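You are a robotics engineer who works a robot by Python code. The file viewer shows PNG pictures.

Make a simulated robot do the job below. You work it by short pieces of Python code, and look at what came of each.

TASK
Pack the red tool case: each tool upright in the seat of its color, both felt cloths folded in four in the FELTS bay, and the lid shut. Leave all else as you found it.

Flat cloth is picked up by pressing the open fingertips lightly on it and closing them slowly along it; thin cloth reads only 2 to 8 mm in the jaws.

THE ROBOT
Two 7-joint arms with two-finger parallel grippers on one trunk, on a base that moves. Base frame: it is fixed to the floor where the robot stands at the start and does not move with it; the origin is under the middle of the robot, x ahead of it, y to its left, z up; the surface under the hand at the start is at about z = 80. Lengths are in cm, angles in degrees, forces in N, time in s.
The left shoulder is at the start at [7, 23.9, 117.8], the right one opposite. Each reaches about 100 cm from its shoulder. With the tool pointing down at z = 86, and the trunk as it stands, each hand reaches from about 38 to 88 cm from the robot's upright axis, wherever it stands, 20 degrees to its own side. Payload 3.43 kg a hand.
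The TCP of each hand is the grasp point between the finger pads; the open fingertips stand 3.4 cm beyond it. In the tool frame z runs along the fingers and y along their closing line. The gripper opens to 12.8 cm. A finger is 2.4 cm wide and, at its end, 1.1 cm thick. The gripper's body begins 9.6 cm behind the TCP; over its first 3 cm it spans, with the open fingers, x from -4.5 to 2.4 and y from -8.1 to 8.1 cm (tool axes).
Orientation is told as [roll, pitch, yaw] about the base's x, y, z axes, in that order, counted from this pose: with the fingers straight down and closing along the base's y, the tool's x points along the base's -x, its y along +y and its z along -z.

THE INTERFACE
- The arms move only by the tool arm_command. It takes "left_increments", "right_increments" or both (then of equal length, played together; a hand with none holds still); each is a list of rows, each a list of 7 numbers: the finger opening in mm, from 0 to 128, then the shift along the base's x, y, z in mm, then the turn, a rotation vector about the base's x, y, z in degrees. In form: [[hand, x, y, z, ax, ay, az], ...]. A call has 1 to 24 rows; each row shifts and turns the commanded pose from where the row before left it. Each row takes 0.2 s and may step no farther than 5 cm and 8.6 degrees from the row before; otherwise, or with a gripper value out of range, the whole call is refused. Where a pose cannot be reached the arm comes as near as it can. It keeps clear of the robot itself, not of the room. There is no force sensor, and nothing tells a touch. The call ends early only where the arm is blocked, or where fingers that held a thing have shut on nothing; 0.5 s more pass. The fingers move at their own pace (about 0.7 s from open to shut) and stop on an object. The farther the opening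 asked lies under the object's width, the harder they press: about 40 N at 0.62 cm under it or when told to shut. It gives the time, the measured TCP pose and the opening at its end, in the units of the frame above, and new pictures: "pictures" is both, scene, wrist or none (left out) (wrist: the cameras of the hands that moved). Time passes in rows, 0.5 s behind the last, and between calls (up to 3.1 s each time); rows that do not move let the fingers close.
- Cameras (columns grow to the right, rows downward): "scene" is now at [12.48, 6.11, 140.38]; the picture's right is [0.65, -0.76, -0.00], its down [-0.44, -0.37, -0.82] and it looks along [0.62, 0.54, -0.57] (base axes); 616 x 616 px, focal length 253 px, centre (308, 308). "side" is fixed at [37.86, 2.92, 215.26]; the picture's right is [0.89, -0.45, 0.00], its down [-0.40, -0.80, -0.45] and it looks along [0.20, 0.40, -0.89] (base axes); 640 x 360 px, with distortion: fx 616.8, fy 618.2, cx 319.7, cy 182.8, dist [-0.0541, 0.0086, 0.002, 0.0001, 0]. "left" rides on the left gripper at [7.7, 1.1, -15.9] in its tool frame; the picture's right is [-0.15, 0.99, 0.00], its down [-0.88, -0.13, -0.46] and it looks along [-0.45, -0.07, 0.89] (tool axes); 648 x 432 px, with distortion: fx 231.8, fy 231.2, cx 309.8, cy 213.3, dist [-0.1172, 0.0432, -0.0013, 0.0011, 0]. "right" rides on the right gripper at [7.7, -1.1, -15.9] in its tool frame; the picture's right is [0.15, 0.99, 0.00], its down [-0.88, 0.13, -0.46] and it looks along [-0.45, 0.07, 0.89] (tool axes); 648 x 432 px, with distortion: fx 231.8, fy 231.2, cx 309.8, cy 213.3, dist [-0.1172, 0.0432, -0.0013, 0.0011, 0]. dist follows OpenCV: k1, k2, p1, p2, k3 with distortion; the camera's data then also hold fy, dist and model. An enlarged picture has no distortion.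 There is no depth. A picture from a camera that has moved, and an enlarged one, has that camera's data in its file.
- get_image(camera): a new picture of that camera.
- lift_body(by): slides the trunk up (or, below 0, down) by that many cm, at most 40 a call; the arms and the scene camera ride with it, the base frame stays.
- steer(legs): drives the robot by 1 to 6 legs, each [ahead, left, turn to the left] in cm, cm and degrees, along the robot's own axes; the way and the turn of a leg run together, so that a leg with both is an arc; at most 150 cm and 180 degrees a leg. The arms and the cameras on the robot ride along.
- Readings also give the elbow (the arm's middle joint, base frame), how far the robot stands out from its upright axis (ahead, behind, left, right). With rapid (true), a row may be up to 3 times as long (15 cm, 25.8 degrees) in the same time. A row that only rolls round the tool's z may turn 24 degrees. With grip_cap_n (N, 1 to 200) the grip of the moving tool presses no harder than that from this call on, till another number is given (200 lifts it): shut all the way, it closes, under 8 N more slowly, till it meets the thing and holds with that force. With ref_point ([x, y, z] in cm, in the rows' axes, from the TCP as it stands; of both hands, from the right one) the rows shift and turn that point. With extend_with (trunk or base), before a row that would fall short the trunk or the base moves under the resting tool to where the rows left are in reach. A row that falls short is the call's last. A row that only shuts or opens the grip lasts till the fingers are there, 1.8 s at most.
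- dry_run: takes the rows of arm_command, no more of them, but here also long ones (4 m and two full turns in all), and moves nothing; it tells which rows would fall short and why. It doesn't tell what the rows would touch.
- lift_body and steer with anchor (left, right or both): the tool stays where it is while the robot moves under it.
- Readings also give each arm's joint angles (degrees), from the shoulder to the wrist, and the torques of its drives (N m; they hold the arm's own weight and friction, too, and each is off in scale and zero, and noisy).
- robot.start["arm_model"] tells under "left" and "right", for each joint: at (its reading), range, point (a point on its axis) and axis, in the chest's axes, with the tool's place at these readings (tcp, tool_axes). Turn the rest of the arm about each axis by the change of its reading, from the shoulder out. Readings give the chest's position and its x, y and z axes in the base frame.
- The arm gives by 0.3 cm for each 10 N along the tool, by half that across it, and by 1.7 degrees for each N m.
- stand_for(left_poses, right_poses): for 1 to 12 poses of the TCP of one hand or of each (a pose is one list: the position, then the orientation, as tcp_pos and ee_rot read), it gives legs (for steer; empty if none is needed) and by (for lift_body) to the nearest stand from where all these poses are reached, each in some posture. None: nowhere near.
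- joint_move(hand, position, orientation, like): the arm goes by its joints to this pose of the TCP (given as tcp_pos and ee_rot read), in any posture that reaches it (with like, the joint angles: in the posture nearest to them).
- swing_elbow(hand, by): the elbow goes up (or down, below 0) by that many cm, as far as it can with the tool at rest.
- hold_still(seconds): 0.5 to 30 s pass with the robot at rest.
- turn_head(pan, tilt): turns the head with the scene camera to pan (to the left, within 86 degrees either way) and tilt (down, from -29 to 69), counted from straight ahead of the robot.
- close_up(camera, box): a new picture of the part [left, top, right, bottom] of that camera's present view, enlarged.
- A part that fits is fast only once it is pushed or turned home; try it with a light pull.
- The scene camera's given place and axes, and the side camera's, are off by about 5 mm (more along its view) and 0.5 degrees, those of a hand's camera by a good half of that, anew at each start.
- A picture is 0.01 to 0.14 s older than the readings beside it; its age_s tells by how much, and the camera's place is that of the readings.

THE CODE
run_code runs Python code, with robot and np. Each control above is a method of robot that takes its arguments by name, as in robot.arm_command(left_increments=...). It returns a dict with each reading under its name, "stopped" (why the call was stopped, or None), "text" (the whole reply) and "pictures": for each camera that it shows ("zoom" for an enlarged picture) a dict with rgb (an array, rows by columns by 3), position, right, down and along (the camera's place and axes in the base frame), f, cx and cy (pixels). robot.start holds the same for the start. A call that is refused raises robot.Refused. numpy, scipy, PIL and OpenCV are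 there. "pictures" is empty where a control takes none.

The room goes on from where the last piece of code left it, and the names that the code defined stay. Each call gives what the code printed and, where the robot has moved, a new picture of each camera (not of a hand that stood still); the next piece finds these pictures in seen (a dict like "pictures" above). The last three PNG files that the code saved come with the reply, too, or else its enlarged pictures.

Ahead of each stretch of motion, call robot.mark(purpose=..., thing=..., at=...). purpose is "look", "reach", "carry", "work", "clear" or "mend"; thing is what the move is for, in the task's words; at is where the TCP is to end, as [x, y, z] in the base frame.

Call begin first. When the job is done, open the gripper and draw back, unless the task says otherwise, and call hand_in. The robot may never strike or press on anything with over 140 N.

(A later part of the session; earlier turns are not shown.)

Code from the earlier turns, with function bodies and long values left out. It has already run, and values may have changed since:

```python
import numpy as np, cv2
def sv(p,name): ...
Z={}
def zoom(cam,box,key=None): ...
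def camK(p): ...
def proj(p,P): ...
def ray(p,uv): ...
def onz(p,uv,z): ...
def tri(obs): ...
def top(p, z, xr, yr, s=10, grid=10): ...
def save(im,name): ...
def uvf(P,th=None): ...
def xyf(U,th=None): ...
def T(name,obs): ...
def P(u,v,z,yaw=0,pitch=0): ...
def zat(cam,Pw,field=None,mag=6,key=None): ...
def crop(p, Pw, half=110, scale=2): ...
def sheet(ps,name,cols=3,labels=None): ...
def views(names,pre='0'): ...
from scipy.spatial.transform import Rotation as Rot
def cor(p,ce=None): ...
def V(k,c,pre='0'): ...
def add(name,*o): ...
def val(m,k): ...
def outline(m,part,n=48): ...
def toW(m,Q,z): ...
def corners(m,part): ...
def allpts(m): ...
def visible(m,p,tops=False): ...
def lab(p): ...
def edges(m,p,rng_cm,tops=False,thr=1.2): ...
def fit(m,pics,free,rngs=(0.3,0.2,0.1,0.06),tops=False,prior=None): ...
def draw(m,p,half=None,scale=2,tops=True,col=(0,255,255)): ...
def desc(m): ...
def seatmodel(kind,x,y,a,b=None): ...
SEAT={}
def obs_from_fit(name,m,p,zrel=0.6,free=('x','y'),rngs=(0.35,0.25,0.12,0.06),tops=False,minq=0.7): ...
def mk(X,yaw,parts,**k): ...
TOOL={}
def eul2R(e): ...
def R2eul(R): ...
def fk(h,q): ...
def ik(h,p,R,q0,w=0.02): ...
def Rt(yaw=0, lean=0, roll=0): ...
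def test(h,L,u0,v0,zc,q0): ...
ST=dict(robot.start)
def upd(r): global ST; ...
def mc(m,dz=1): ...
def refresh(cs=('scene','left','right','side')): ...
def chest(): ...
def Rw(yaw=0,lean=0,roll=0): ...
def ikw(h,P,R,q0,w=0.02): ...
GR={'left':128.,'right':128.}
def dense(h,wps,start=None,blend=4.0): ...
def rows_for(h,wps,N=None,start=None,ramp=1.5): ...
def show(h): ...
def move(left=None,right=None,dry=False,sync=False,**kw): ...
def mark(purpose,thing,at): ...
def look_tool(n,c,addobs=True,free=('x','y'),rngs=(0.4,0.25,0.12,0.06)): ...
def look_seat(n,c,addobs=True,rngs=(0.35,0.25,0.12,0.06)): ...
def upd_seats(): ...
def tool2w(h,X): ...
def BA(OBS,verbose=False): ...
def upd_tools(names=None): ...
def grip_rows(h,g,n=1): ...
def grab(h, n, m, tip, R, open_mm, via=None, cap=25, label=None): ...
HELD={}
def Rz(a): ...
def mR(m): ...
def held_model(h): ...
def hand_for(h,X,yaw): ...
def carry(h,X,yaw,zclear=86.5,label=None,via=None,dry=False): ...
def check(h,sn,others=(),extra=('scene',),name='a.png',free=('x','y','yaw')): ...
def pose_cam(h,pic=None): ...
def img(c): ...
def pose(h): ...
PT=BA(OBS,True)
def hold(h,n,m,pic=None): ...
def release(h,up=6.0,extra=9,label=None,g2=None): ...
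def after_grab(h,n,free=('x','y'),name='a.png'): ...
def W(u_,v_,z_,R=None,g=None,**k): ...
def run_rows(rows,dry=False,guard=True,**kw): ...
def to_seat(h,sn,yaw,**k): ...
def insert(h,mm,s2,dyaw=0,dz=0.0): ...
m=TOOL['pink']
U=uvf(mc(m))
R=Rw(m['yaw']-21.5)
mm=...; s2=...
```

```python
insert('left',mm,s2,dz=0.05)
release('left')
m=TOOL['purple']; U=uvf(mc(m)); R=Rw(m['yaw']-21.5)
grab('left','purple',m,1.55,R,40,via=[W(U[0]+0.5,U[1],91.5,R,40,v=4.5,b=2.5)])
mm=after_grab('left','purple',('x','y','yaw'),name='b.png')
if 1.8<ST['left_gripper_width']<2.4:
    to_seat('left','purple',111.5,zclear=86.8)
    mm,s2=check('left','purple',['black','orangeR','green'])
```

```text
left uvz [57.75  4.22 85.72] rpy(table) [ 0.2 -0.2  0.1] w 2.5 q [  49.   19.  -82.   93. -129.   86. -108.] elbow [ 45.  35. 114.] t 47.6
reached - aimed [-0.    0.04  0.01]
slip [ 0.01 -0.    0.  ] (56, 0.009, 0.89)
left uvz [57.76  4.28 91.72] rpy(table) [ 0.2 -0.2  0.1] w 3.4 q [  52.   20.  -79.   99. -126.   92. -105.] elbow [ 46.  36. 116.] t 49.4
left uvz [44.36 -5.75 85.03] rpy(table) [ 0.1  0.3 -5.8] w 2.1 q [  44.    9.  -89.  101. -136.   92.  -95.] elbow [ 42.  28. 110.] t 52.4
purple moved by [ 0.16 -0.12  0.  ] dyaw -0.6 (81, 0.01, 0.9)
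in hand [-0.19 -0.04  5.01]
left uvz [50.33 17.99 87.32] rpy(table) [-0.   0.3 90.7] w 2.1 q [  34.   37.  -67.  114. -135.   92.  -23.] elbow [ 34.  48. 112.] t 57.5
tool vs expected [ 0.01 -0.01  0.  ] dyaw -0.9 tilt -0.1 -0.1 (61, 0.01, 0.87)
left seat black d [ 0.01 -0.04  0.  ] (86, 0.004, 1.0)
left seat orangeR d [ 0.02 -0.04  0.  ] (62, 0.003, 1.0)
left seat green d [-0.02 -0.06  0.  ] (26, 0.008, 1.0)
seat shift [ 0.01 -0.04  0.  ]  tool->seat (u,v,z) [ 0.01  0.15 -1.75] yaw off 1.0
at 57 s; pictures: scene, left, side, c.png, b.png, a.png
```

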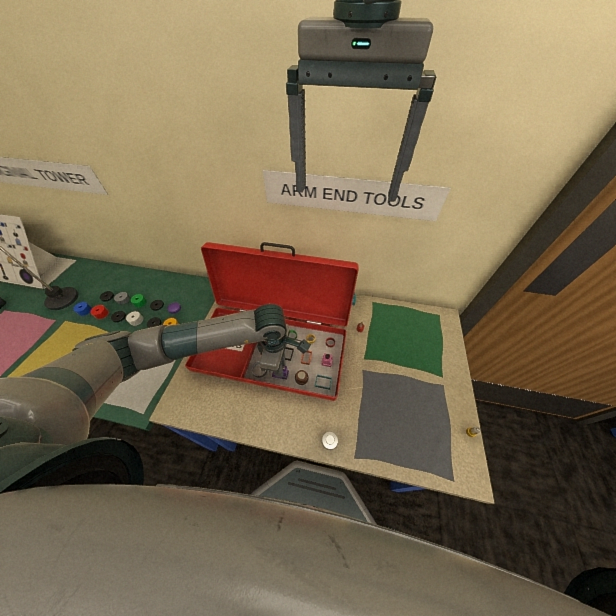

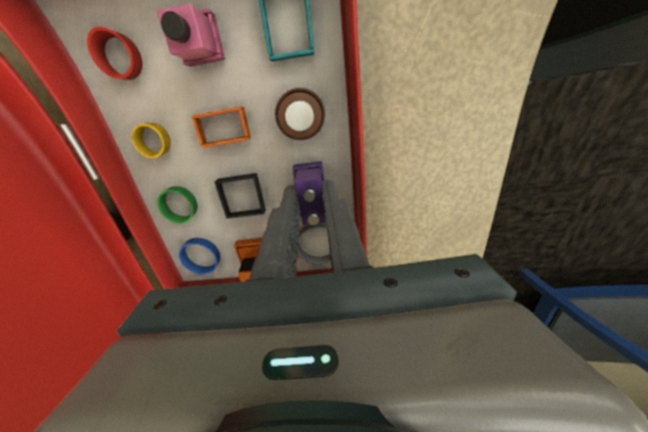

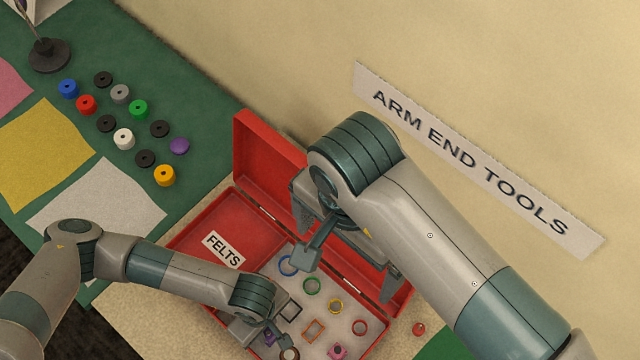

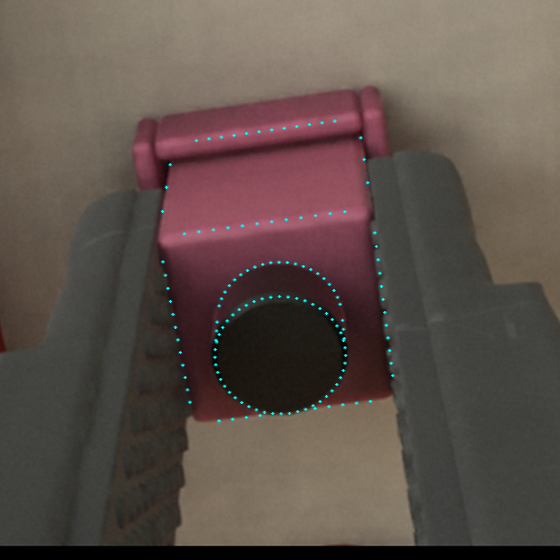

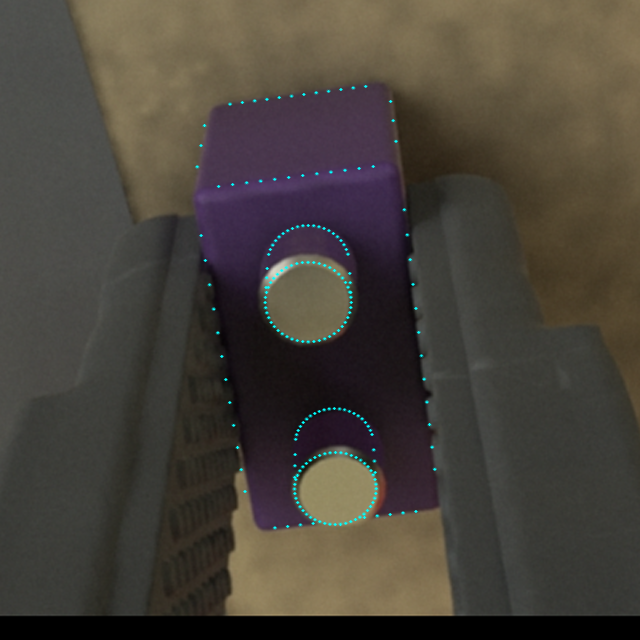

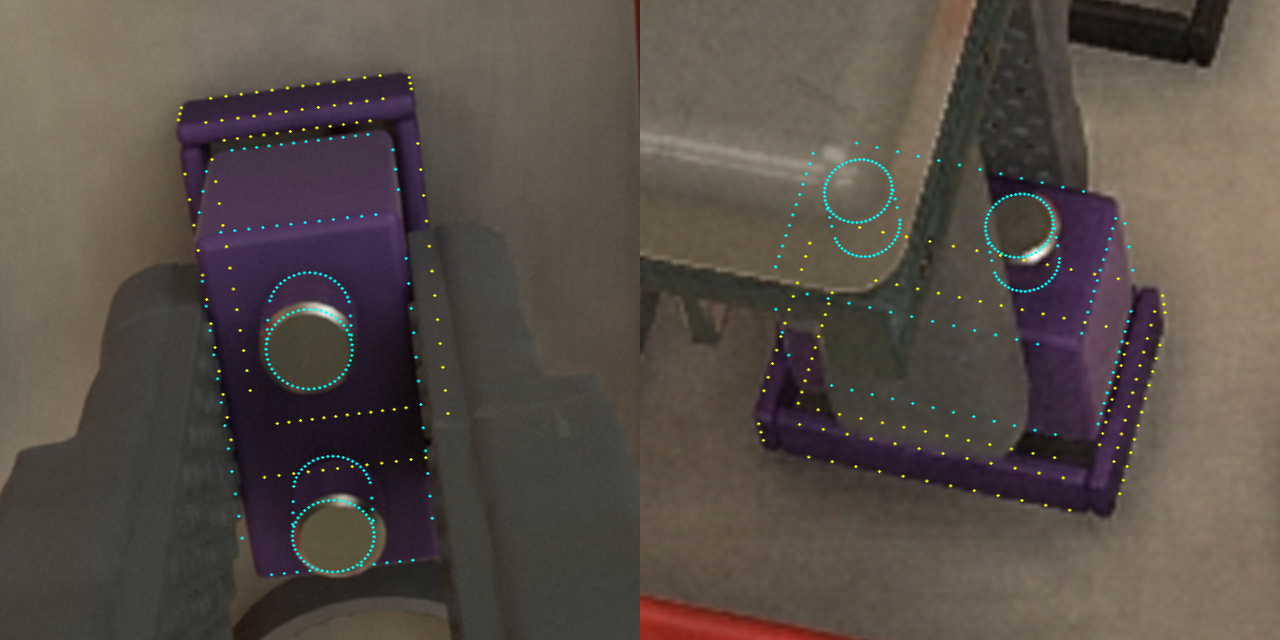

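```python
def sq(h,m):
    # a box is squared by the pads
    p,R=pose(h); hy=np.degrees(np.arctan2(R[1,1],R[0,1])); m=dict(m); m['yaw']+=(hy-m['yaw']+45)%90-45; return m
mq=sq('left',mm); print(mq['yaw']); mq=fit(mq,[zat('left',mc(mq,1.5),mag=5)],['x','y'],(0.1,0.06),True); hold('left','purple',mq); print(uvf(mc(s2))-uvf(mc(mq)))
insert('left',mq,s2,dyaw=111.5-mq['yaw'],dz=0.05)
release('left')
def topuv(p,z,ur,vr,s=20,grid=5):
    p=cor(p)
    us=ur[1]-(np.arange(int((ur[1]-ur[0])*s))+.5)/s; vs=vr[1]-(np.arange(int((vr[1]-vr[0])*s))+.5)/s
    U_,V_=np.meshgrid(us,vs,indexing='ij')
    uv=proj(p,xyf(np.stack([U_,V_,np.full_like(U_,z)],-1))).astype(np.float32)
    im=cv2.remap(p['rgb'],uv[...,0],uv[...,1],cv2.INTER_CUBIC)
    if grid:
        for x in np.arange(np.ceil(ur[0]/grid)*grid,ur[1],grid):
            r=int((ur[1]-x)*s); cv2.putText(im,'%g'%x,(2,r+4),0,0.4,(255,255,0),1)
            for y in np.arange(np.ceil(vr[0]/grid)*grid,vr[1],grid):
                cv2.drawMarker(im,(int((vr[1]-y)*s),r),(0,255,255),cv2.MARKER_CROSS,6,1)
        for y in np.arange(np.ceil(vr[0]/grid)*grid,vr[1],grid): cv2.putText(im,'%g'%y,(int((vr[1]-y)*s)-8,12),0,0.4,(255,255,0),1)
    return im
refresh()
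pr_=zat('right',xyf([58,24,82]),mag=3); ps_=zat('scene',xyf([58,24,82]),mag=3.2)
sheet([topuv(q,83.3,(42,74),(-3,52),18) for q in(pr_,ps_)],'a.png',1)
```

```text
112.24841354981298
in hand [-0.17 -0.05  5.01]
[ 0.01  0.16 -1.75]
left uvz [50.34 18.13 85.63] rpy(table) [ 0.   0.3 89.8] w 2.1 q [  33.   37.  -68.  112. -136.   90.  -25.] elbow [ 34.  48. 111.] t 59.0
reached - aimed [ 0.   -0.01  0.01]
slip [0.01 0.04 0.  ] (74, 0.01, 0.91)
left uvz [50.33 18.19 91.66] rpy(table) [ 0.1  0.4 89.8] w 3.0 q [  36.   38.  -64.  119. -131.   98.  -22.] elbow [ 35.  48. 113.] t 60.9
at 61 s; pictures: scene, left, side, c.png, a.png
```

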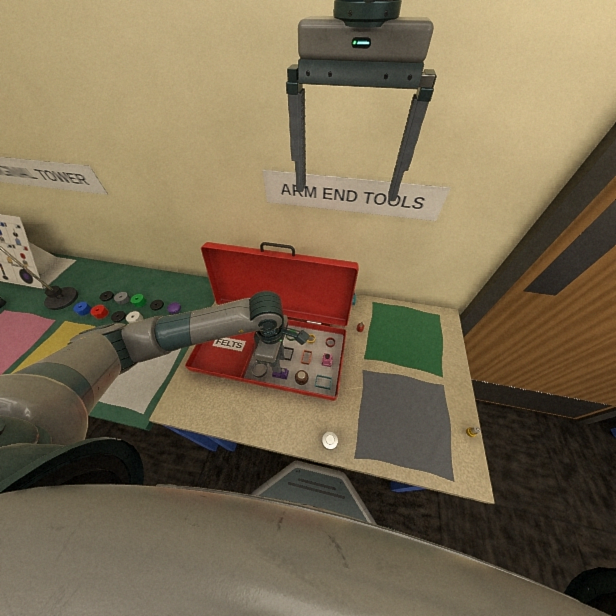

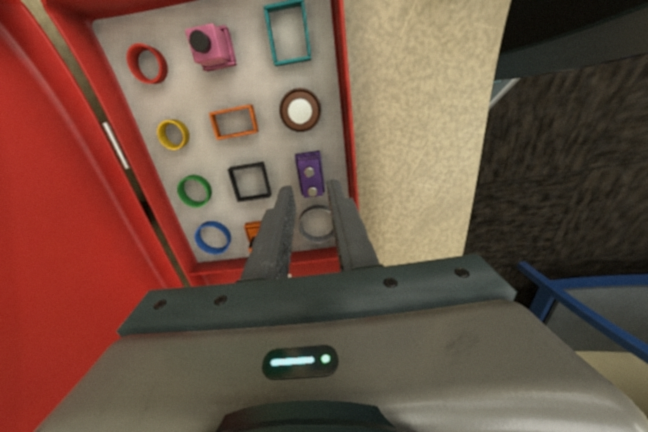

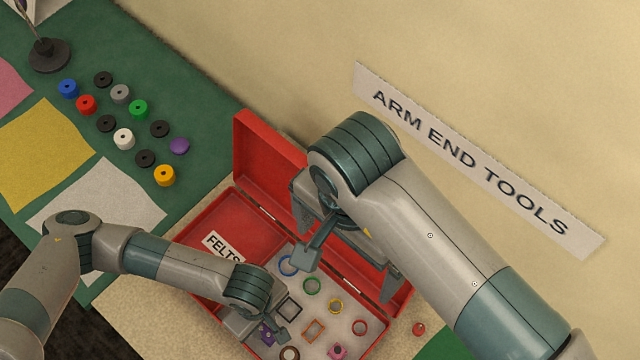

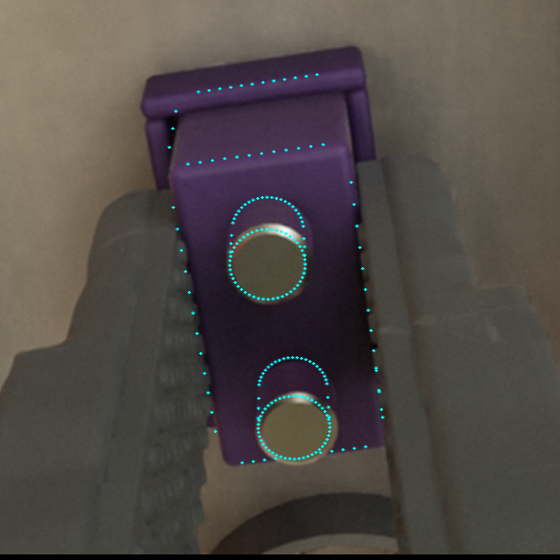

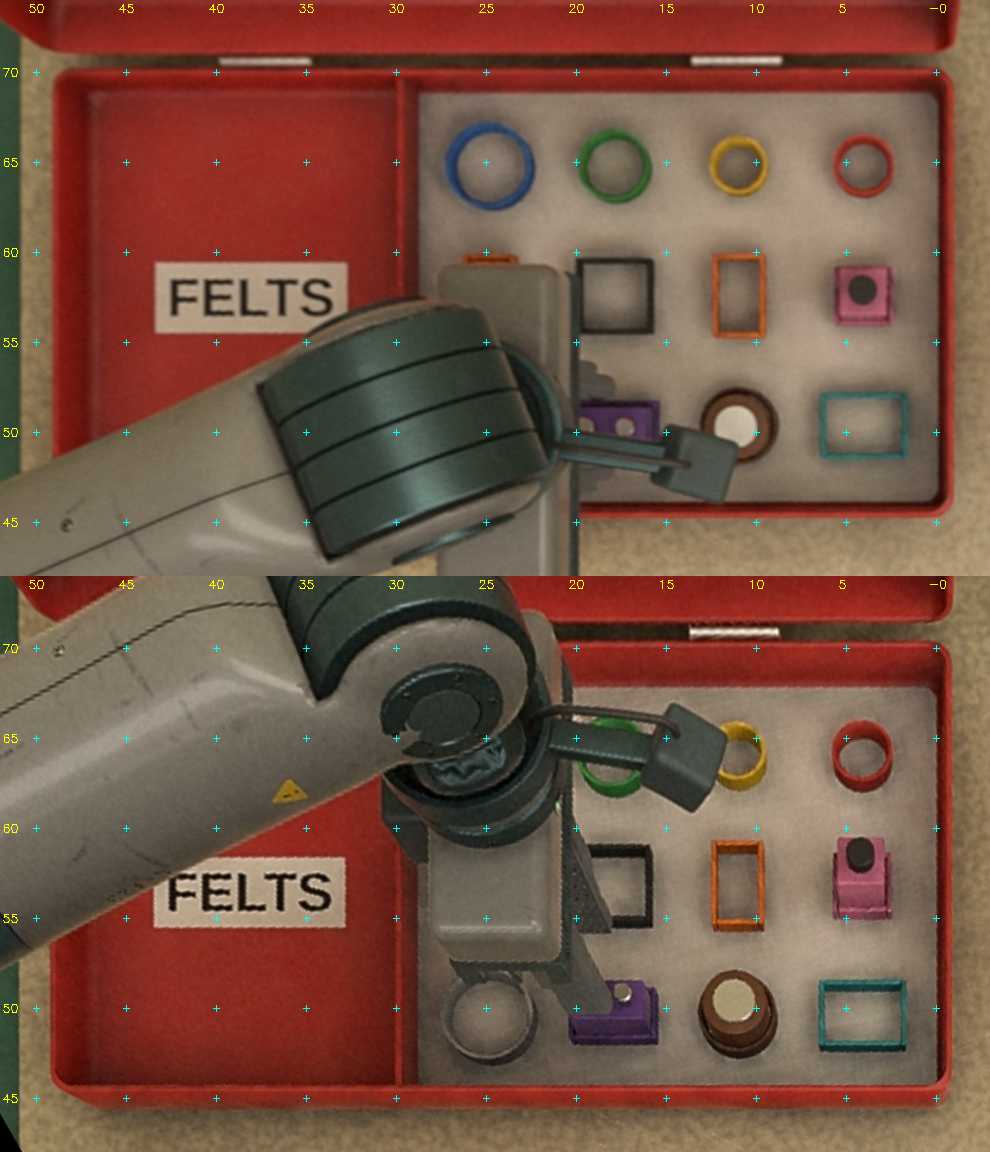

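```python
m=TOOL['silver']; U=uvf(mc(m)); R=Rw(88)
grab('left','silver',m,1.42,R,62,via=[W(U[0]+0.5,U[1]+0.5,91.3,R,62,v=4.5,b=2.5)],cap=30,label='grey tool')
mm=after_grab('left','silver',('x','y'),name='b.png')
if 3.9<ST['left_gripper_width']<4.6:
    to_seat('left','grey',mm['yaw'],zclear=86.8,label='grey tool')
    mm,s2=check('left','grey',['black','orangeR','green'],free=('x','y'))
```

```text
left uvz [34.03 -0.59 84.79] rpy(table) [ 0.  -0.2 88.1] w 4.24 q [  41.   15.  -99.  118. -142.   94.   13.] elbow [ 40.  32. 109.] t 64.9
silver moved by [-0.02  0.04  0.  ] dyaw 0.0 (86, 0.011, 0.83)
in hand [-0.12 -0.01  4.82]
left uvz [50.38 25.41 87.07] rpy(table) [-0.  -0.1 88.1] w 4.24 q [  53.   49.  -93.  114. -126.   74.  -20.] elbow [ 37.  54. 122.] t 68.0
tool vs expected [0.01 0.   0.  ] dyaw 0.0 tilt -0.0 -0.1 (65, 0.009, 0.95)
left seat black d [-0.   -0.03  0.  ] (85, 0.003, 1.0)
left seat orangeR d [ 0.01 -0.03  0.  ] (64, 0.003, 1.0)
left seat green d [-0.04 -0.03  0.  ] (24, 0.01, 0.96)
seat shift [-0.   -0.03  0.  ]  tool->seat (u,v,z) [-0.03 -0.14 -1.76] yaw off 21.5
at 68 s; pictures: scene, left, side, b.png, a.png
```

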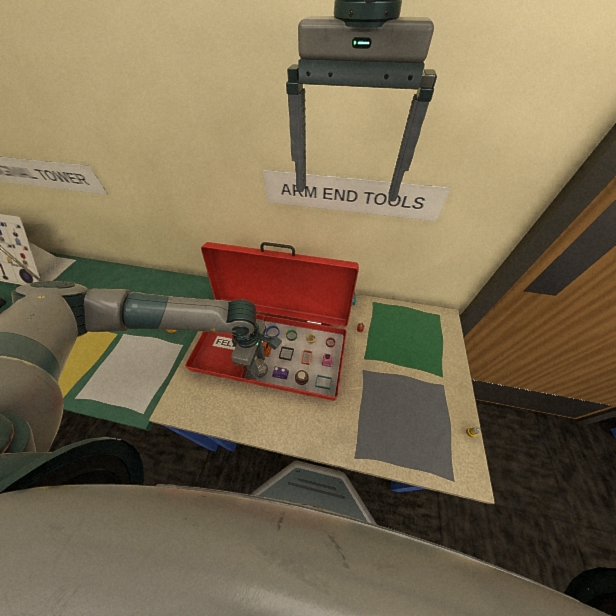

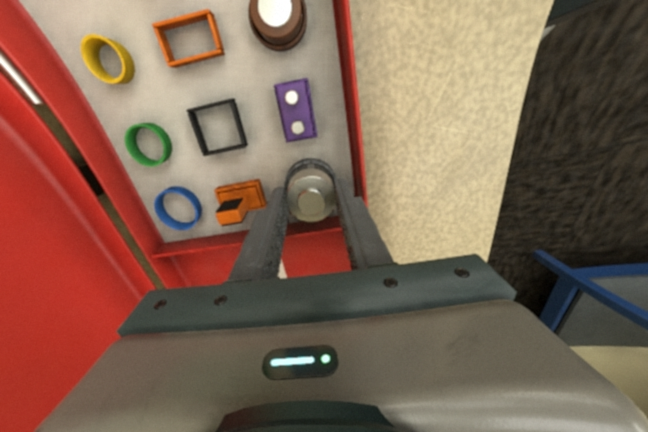

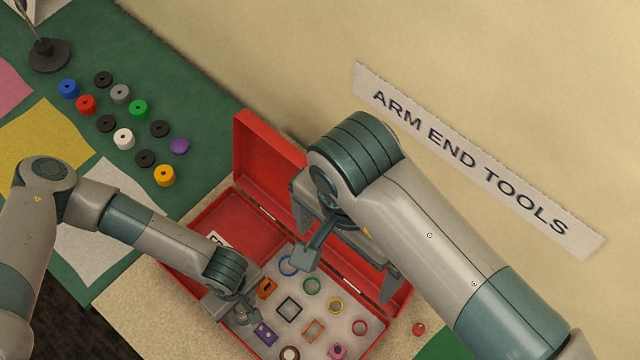

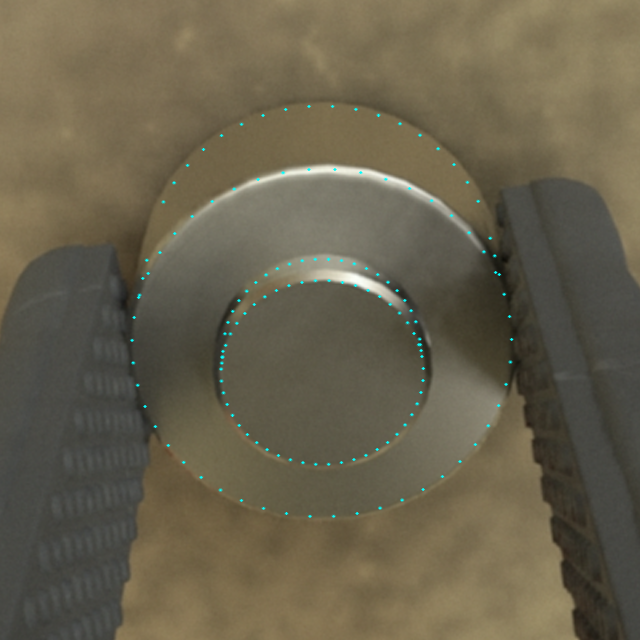

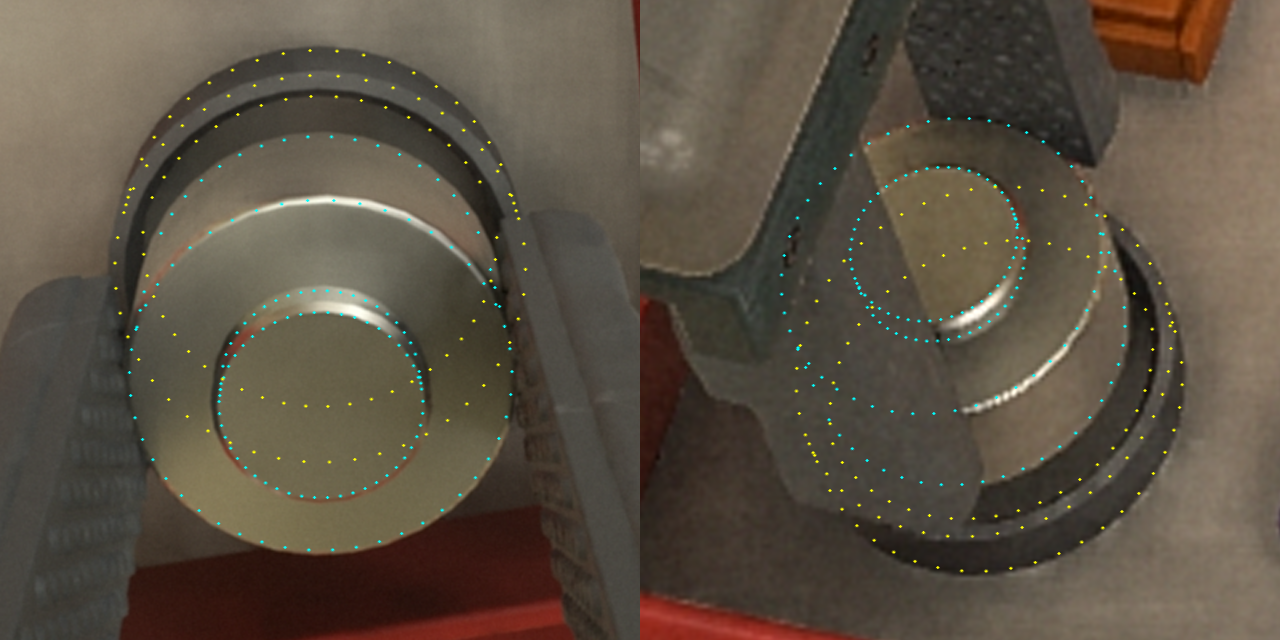

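```python
insert('left',mm,s2,dz=0.1)
release('left',extra=8,up=7,label='grey tool')
refresh()
Hc=xyf([78,24,111])
for c in('scene','right','side'): zat(c,Hc,field=17,key='h_'+c)
sheet([Z['h_scene'],Z['h_right'],Z['lid_side2']],'a.png',2)
```

```text
left uvz [50.38 25.24 85.46] rpy(table) [-0.  -0.1 88.1] w 4.24 q [  52.   48.  -93.  112. -127.   72.  -21.] elbow [ 37.  54. 121.] t 69.4
reached - aimed [ 0.04 -0.03  0.05]
slip [0.   0.01 0.  ] (71, 0.009, 0.87)
left uvz [50.36 25.27 92.39] rpy(table) [-0.  -0.1 88.1] w 5.04 q [  58.   51.  -92.  120. -122.   78.  -19.] elbow [ 38.  56. 125.] t 71.4
at 71 s; pictures: scene, left, side, c.png, a.png
```

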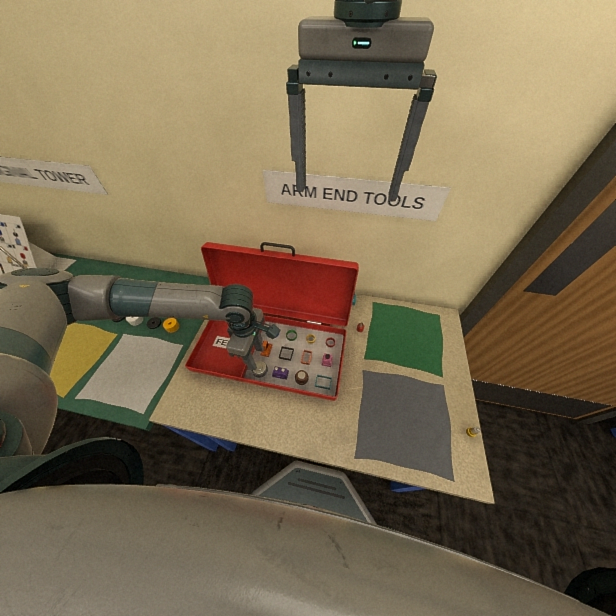

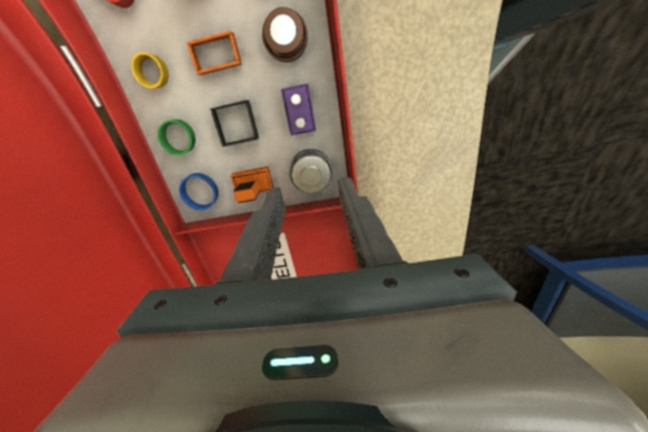

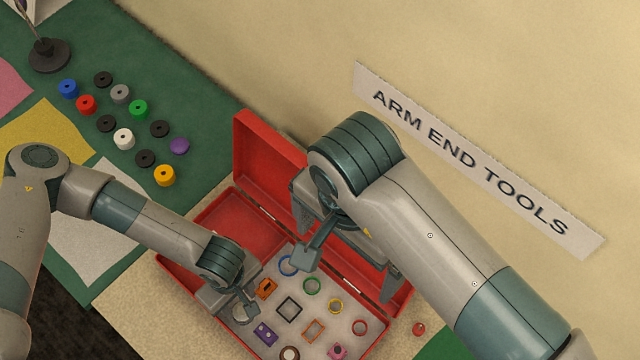

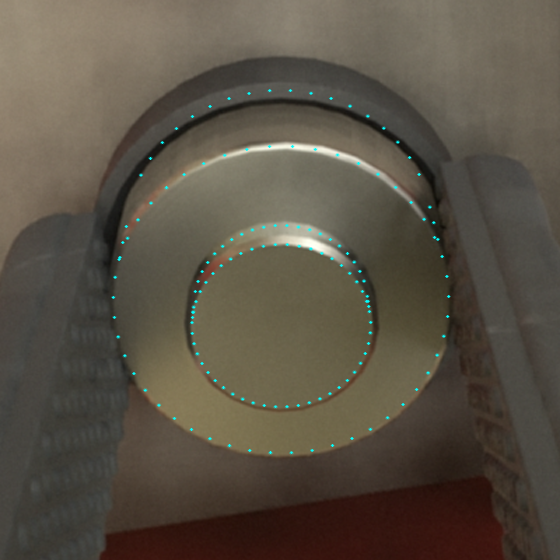

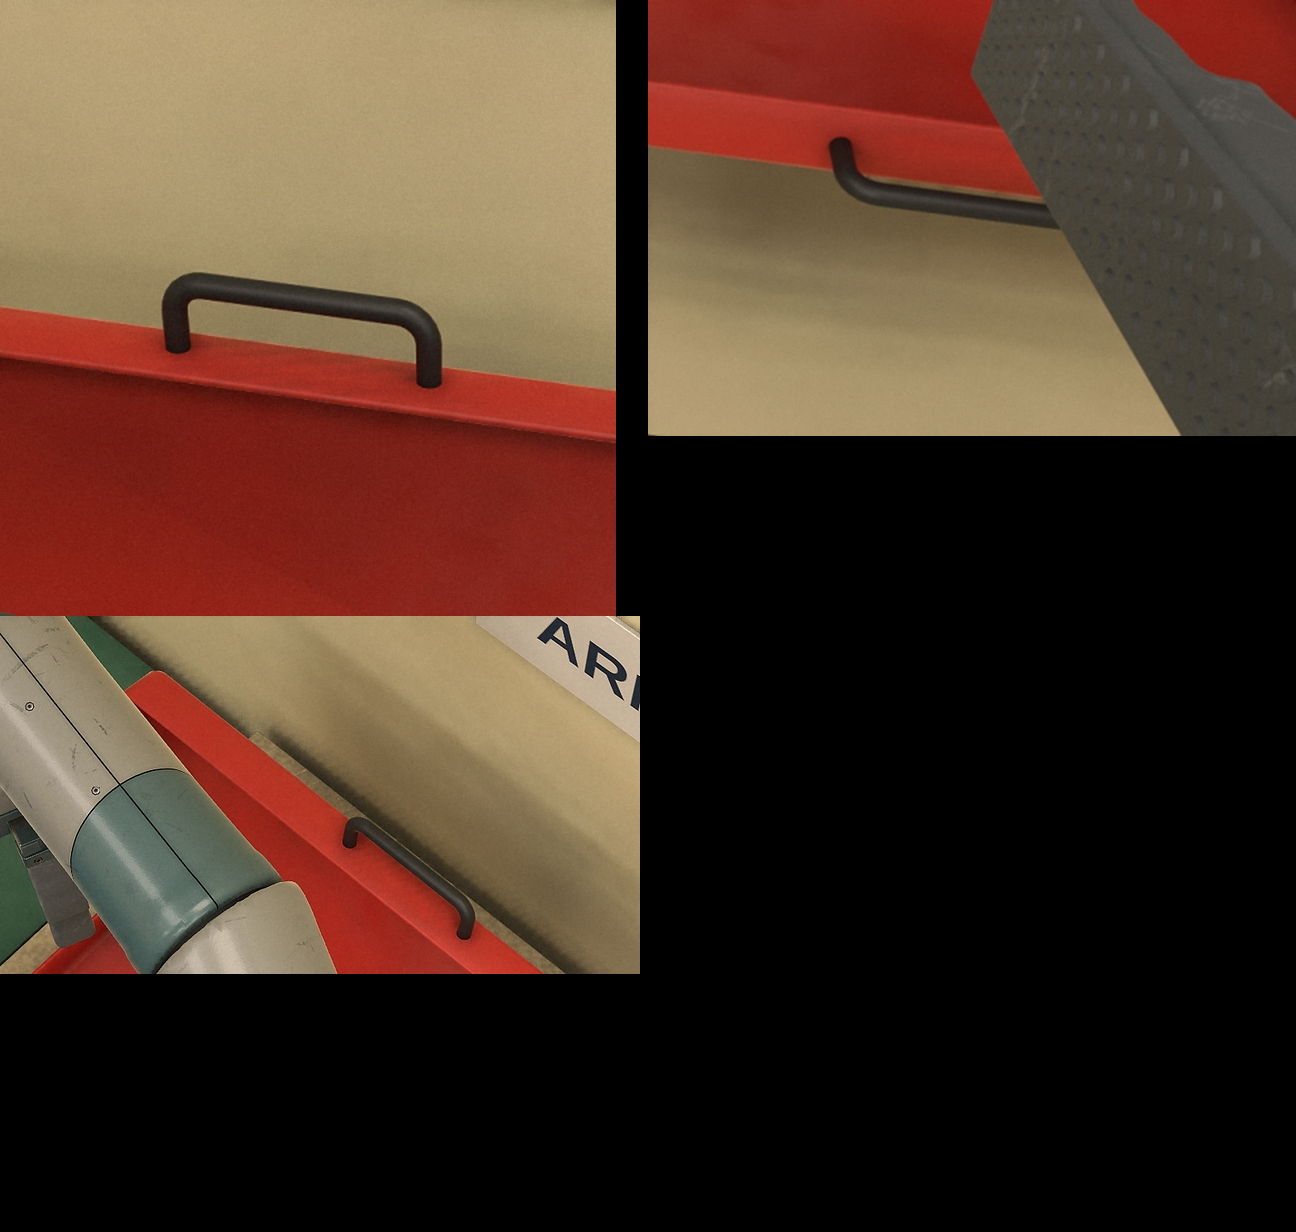

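```python
def T(name,obs):
    X,r=tri([(cor(p),uv) for p,uv in obs]); print(name,uvf(X),r); return X
hs,hr,hd=Z['h_scene'],Z['h_right'],Z['lid_side2']
T('foot R',[(hs,(429,382)),(hr,(193,145)),(hd,(464,318))]); T('foot L',[(hs,(178,347)),(hd,(349,226))])
T('bend R',[(hs,(420,317)),(hr,(207,186)),(hd,(464,288))]); T('bend L',[(hs,(183,291)),(hd,(354,209))])
# bar axis: intersection of the planes through two cameras
def line_at(v,views):
    A=[];b=[]
    for p,a,c in views:
        C,r1=ray(cor(p),a); _,r2=ray(cor(p),c); n=uvf(np.cross(r1,r2)); n/=np.linalg.norm(n); Cu=uvf(C)
        A.append([n[0],n[2]]); b.append(n@Cu-n[1]*v)
    return np.linalg.lstsq(np.array(A),np.array(b),rcond=None)[0]
BAR=line_at(24,[(hs,(215,287),(390,309)),(hr,(240,196),(395,215)),(hd,(370,215),(452,276))]); print('bar',BAR)
for k in('h1r','h1l','h2r','h2l','green_FL','gray_NL'): print(k,uvf(PT[k]))
T('lid top rim corner',[(Z['lid_s'],(422,145)),(Z['lid_side'],(346,127))]); T('lid bottom rim corner',[(Z['lid_s'],(347,510)),(Z['lid_side'],(248,295))])
m=TOOL['yellow']; print(desc(m)); P_=np.array([m['x'],m['y'],92.5])
mark('reach','yellow tool',P_)
move(left=[W(52,40,104,Rw(90),40,v=4)],right=[W(47,-32,112,Rw(0),60,v=4.8,b=8),dict(p=P_,g=36,v=4.0)])
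```

```text
foot R [ 77.14  19.14 108.12] [0.01, 0.05, 0.04]
foot L [ 77.17  29.21 108.11] [0.02, 0.02]
bend R [ 77.66  19.55 110.72] [0.07, 0.21, 0.23]
bend L [ 77.28  28.71 110.82] [0.1, 0.1]
bar [ 77.69 110.87]
h1r [70.71  8.7  83.56]
h1l [70.57 13.57 83.88]
h2r [70.58 34.73 83.72]
h2l [70.59 39.68 83.79]
green_FL [87.92 -9.66 79.82]
gray_NL [31.39 -7.7  79.95]
lid top rim corner [ 74.95  -0.65 108.17] [0.1, 0.1]
lid bottom rim corner [71.29 -0.59 84.17] [0.05, 0.05]
xyz 56.06 -20.63 80.02 uv 44.60 -39.74 yaw 0.0 a=2.32 h=1.39 d=1.58 H=3.91 q(374, 0.013, 0.9)
left uvz [ 52.05  40.02 103.97] rpy(table) [-0.1  0.1 90. ] w 3.95 q [  67.   71.  -85.  121. -105.   80.  -39.] elbow [ 29.  64. 134.] t 76.3
right uvz [ 44.51 -39.82  92.61] rpy(table) [ 0.1 -0.2  0.1] w 3.51 q [  75.   71. -118.  123. -121.   58. -118.] elbow [ 28. -63. 135.] t 76.3
at 76 s; pictures: scene, right, left, side
```

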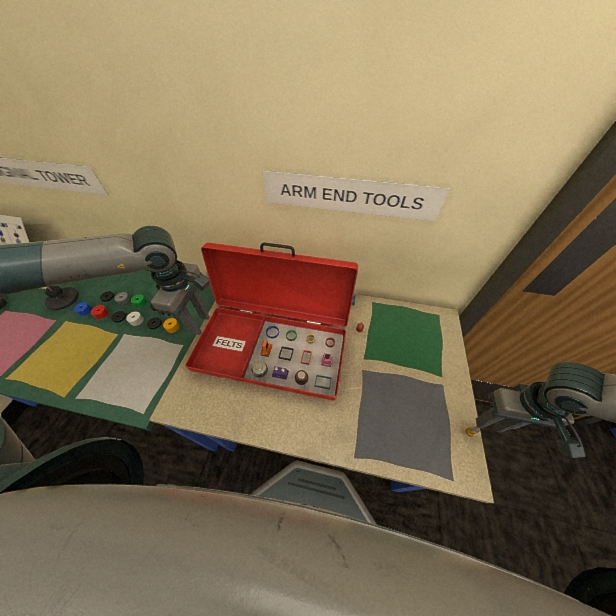

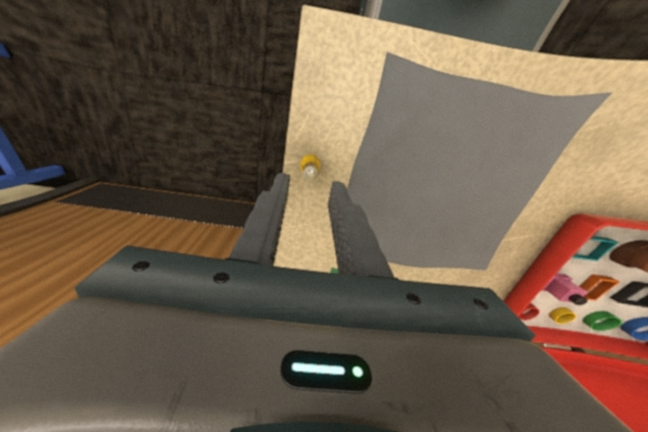

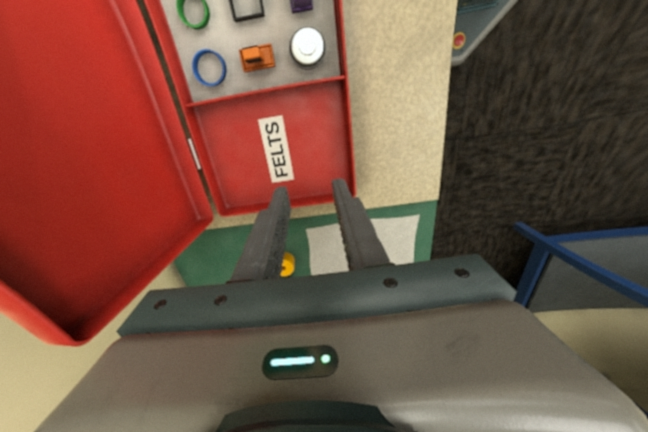

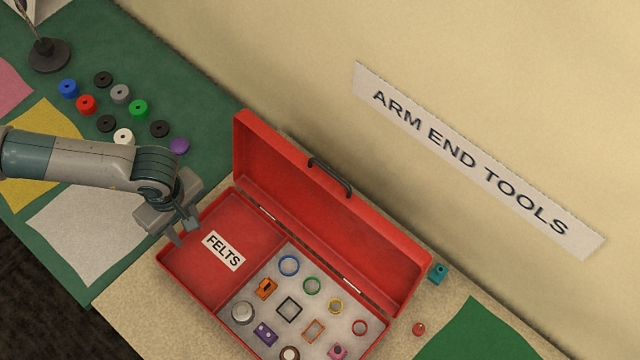

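```python
refresh()
mm,p=look_tool('yellow','right',rngs=(0.3,0.2,0.12,0.06))
Z['felt_gray0']=zat('scene',xyf([45,-21,80]),mag=4); Z['felt_green0']=zat('scene',xyf([75,-22,80]),mag=5)
if mm['q'][2]>0.75:
    TOOL['yellow'].update(x=mm['x'],y=mm['y'])
    grab('right','yellow',TOOL['yellow'],2.3,Rw(0),34)
    mm=after_grab('right','yellow',name='b.png')
    if 1.2<ST['right_gripper_width']<1.9:
        to_seat('right','yellow',mm['yaw'],zclear=87.5)
        mm,s2=check('right','yellow',['red','green','black','orangeR'],free=('x','y'))
```

```text
right yellow d [0.05 0.06 0.  ] yaw 0.0 (64, 0.008, 0.98)
right uvz [ 44.6  -39.66  85.74] rpy(table) [-0.2  0.3 -0.1] w 1.01 q [  67.   65. -118.  115. -125.   52. -116.] elbow [ 31. -61. 132.] t 79.8
yellow moved by [-0.04  0.03  0.  ] dyaw 0.0 (23, 0.005, 0.96)
in hand [-0.04  0.04  5.72]
at 80 s; pictures: scene, right, side, b.png
```

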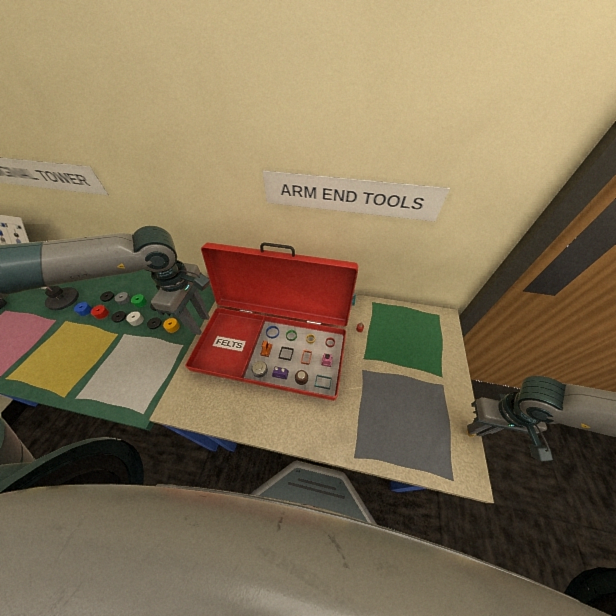

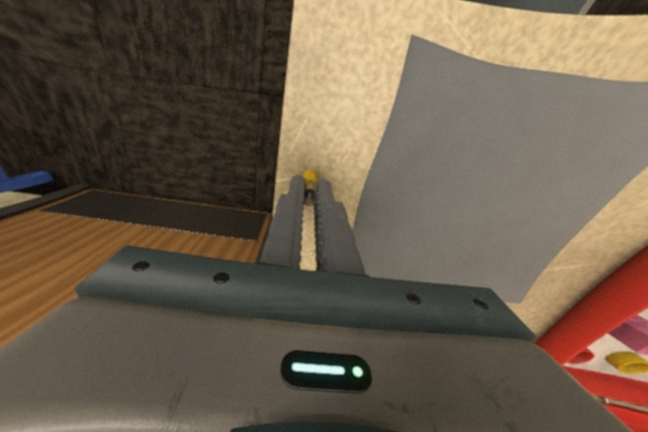

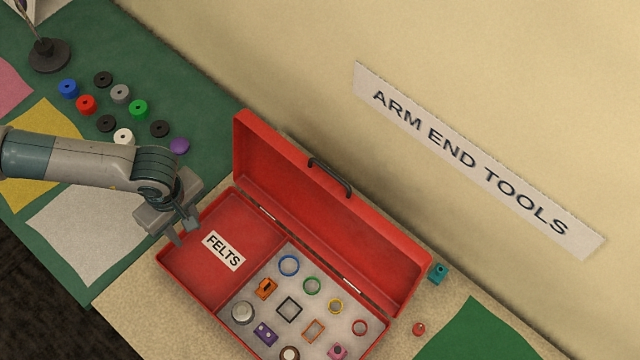

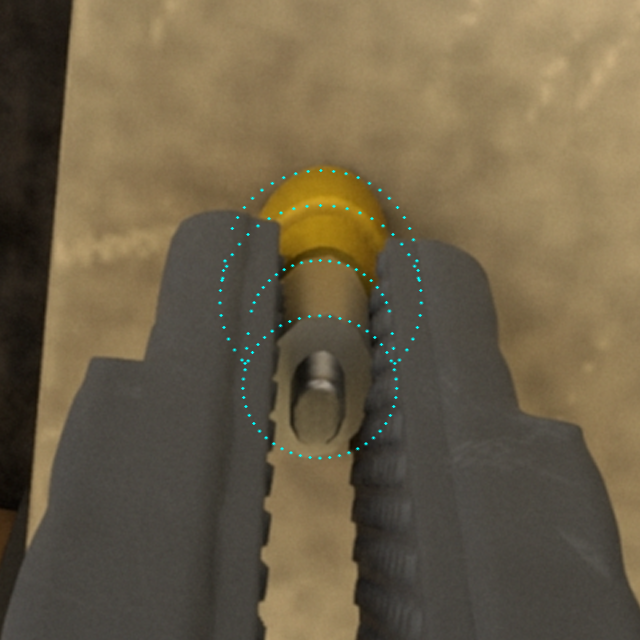

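```python
p,R=pose('right'); mark('reach','yellow tool',p)
run_rows({'right':grip_rows('right',0,2)},grip_cap_n=6)
mm=after_grab('right','yellow',name='b.png')
```

```text
right uvz [ 44.61 -39.66  85.74] rpy(table) [-0.2  0.3 -0.1] w 1.01 q [  67.   65. -118.  115. -125.   52. -116.] elbow [ 31. -61. 132.] t 80.3
yellow moved by [-0.04 -0.04  0.  ] dyaw 0.0 (24, 0.011, 0.92)
in hand [-0.03 -0.04  5.72]
at 80 s; pictures: scene, side, b.png
```

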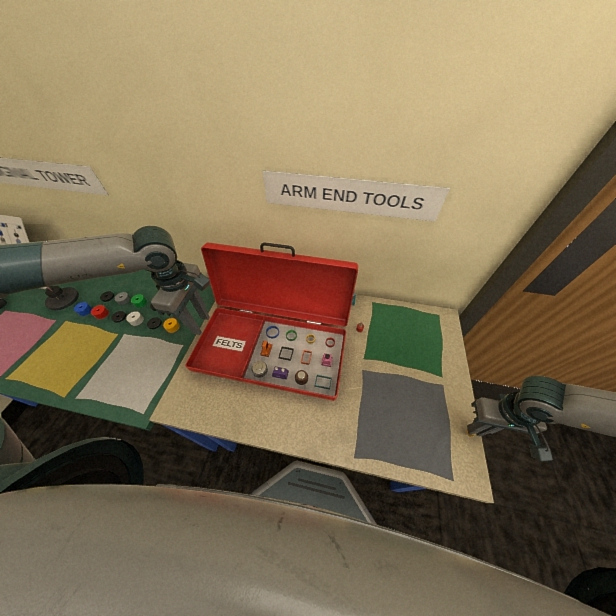

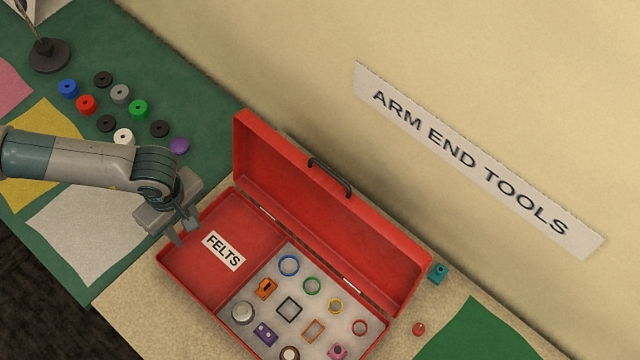

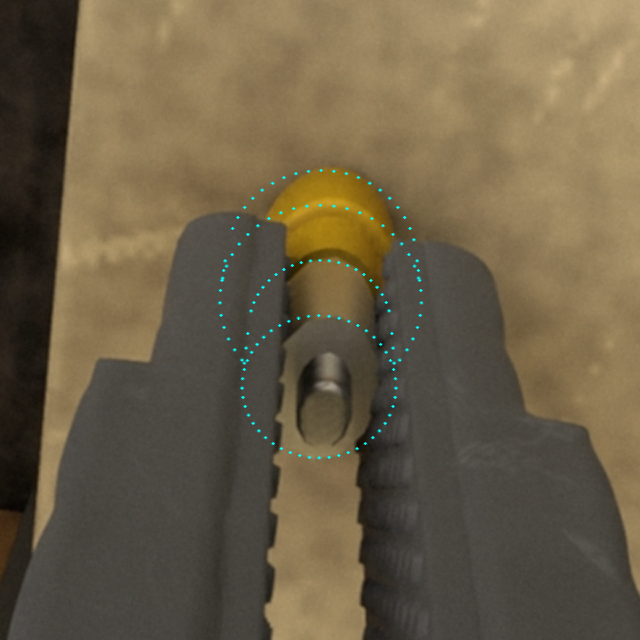

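```python
run_rows({'right':grip_rows('right',13.5,1)},grip_cap_n=12)
mm=after_grab('right','yellow',name='b.png')
```

```text
right uvz [ 44.6  -39.67  85.67] rpy(table) [-0.2  0.3 -0.1] w 1.34 q [  67.   65. -118.  114. -125.   52. -116.] elbow [ 31. -61. 132.] t 80.9
yellow moved by [-0.06  0.05  0.  ] dyaw 0.0 (31, 0.013, 0.9)
in hand [-0.03  0.06  5.65]
at 81 s; pictures: scene, right, side, b.png
```

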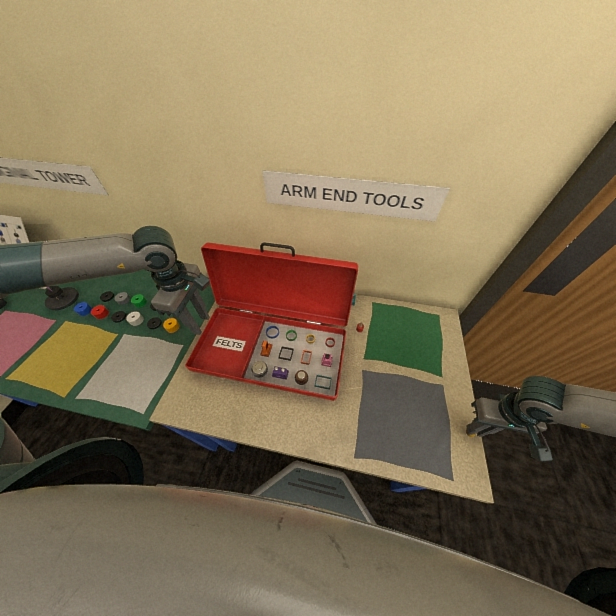

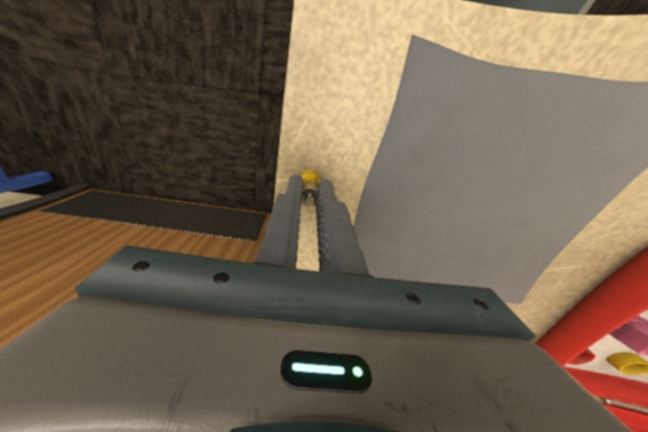

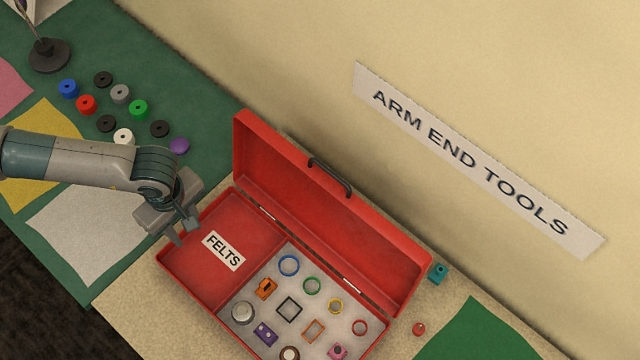

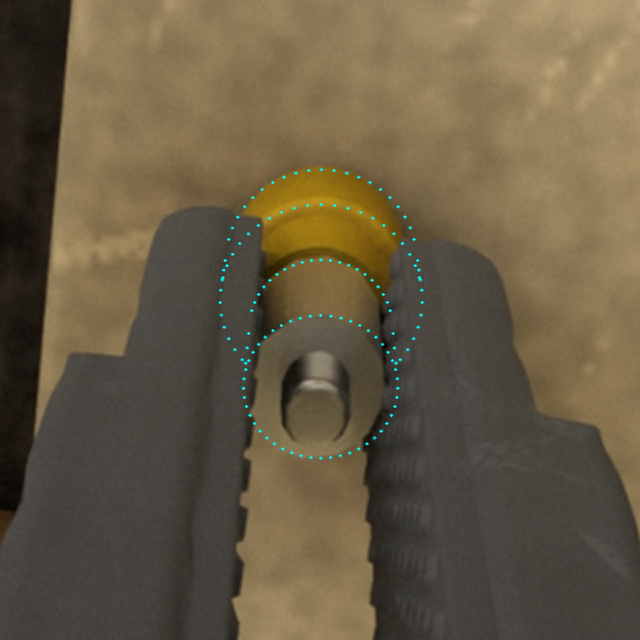

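```python
HELD['right']['t'][1]=0.03
to_seat('right','yellow',mm['yaw'],zclear=87.5)
mm,s2=check('right','yellow',['red','green','black','orangeR'],free=('x','y'))
```

```text
right uvz [65.17 11.18 88.02] rpy(table) [ 0.1  0.2 -0.2] w 1.39 q [  68.   -4. -104.   63. -104.   69. -108.] elbow [ 52. -18. 124.] t 85.9
tool vs expected [0.01 0.02 0.  ] dyaw 0.0 tilt 0.4 -0.0 (33, 0.007, 0.97)
right seat red d [-0.09 -0.03  0.  ] (35, 0.009, 1.0)
right seat green d [-0.1  -0.03  0.  ] (29, 0.007, 0.97)
right seat black d [-0.1   0.02  0.  ] (52, 0.003, 0.96)
right seat orangeR d [-0.22 -0.02  0.  ] (39, 0.005, 1.0)
seat shift [-0.11 -0.03  0.  ]  tool->seat (u,v,z) [-0.09 -0.04 -1.84] yaw off 21.5
at 86 s; pictures: scene, right, side, a.png
```

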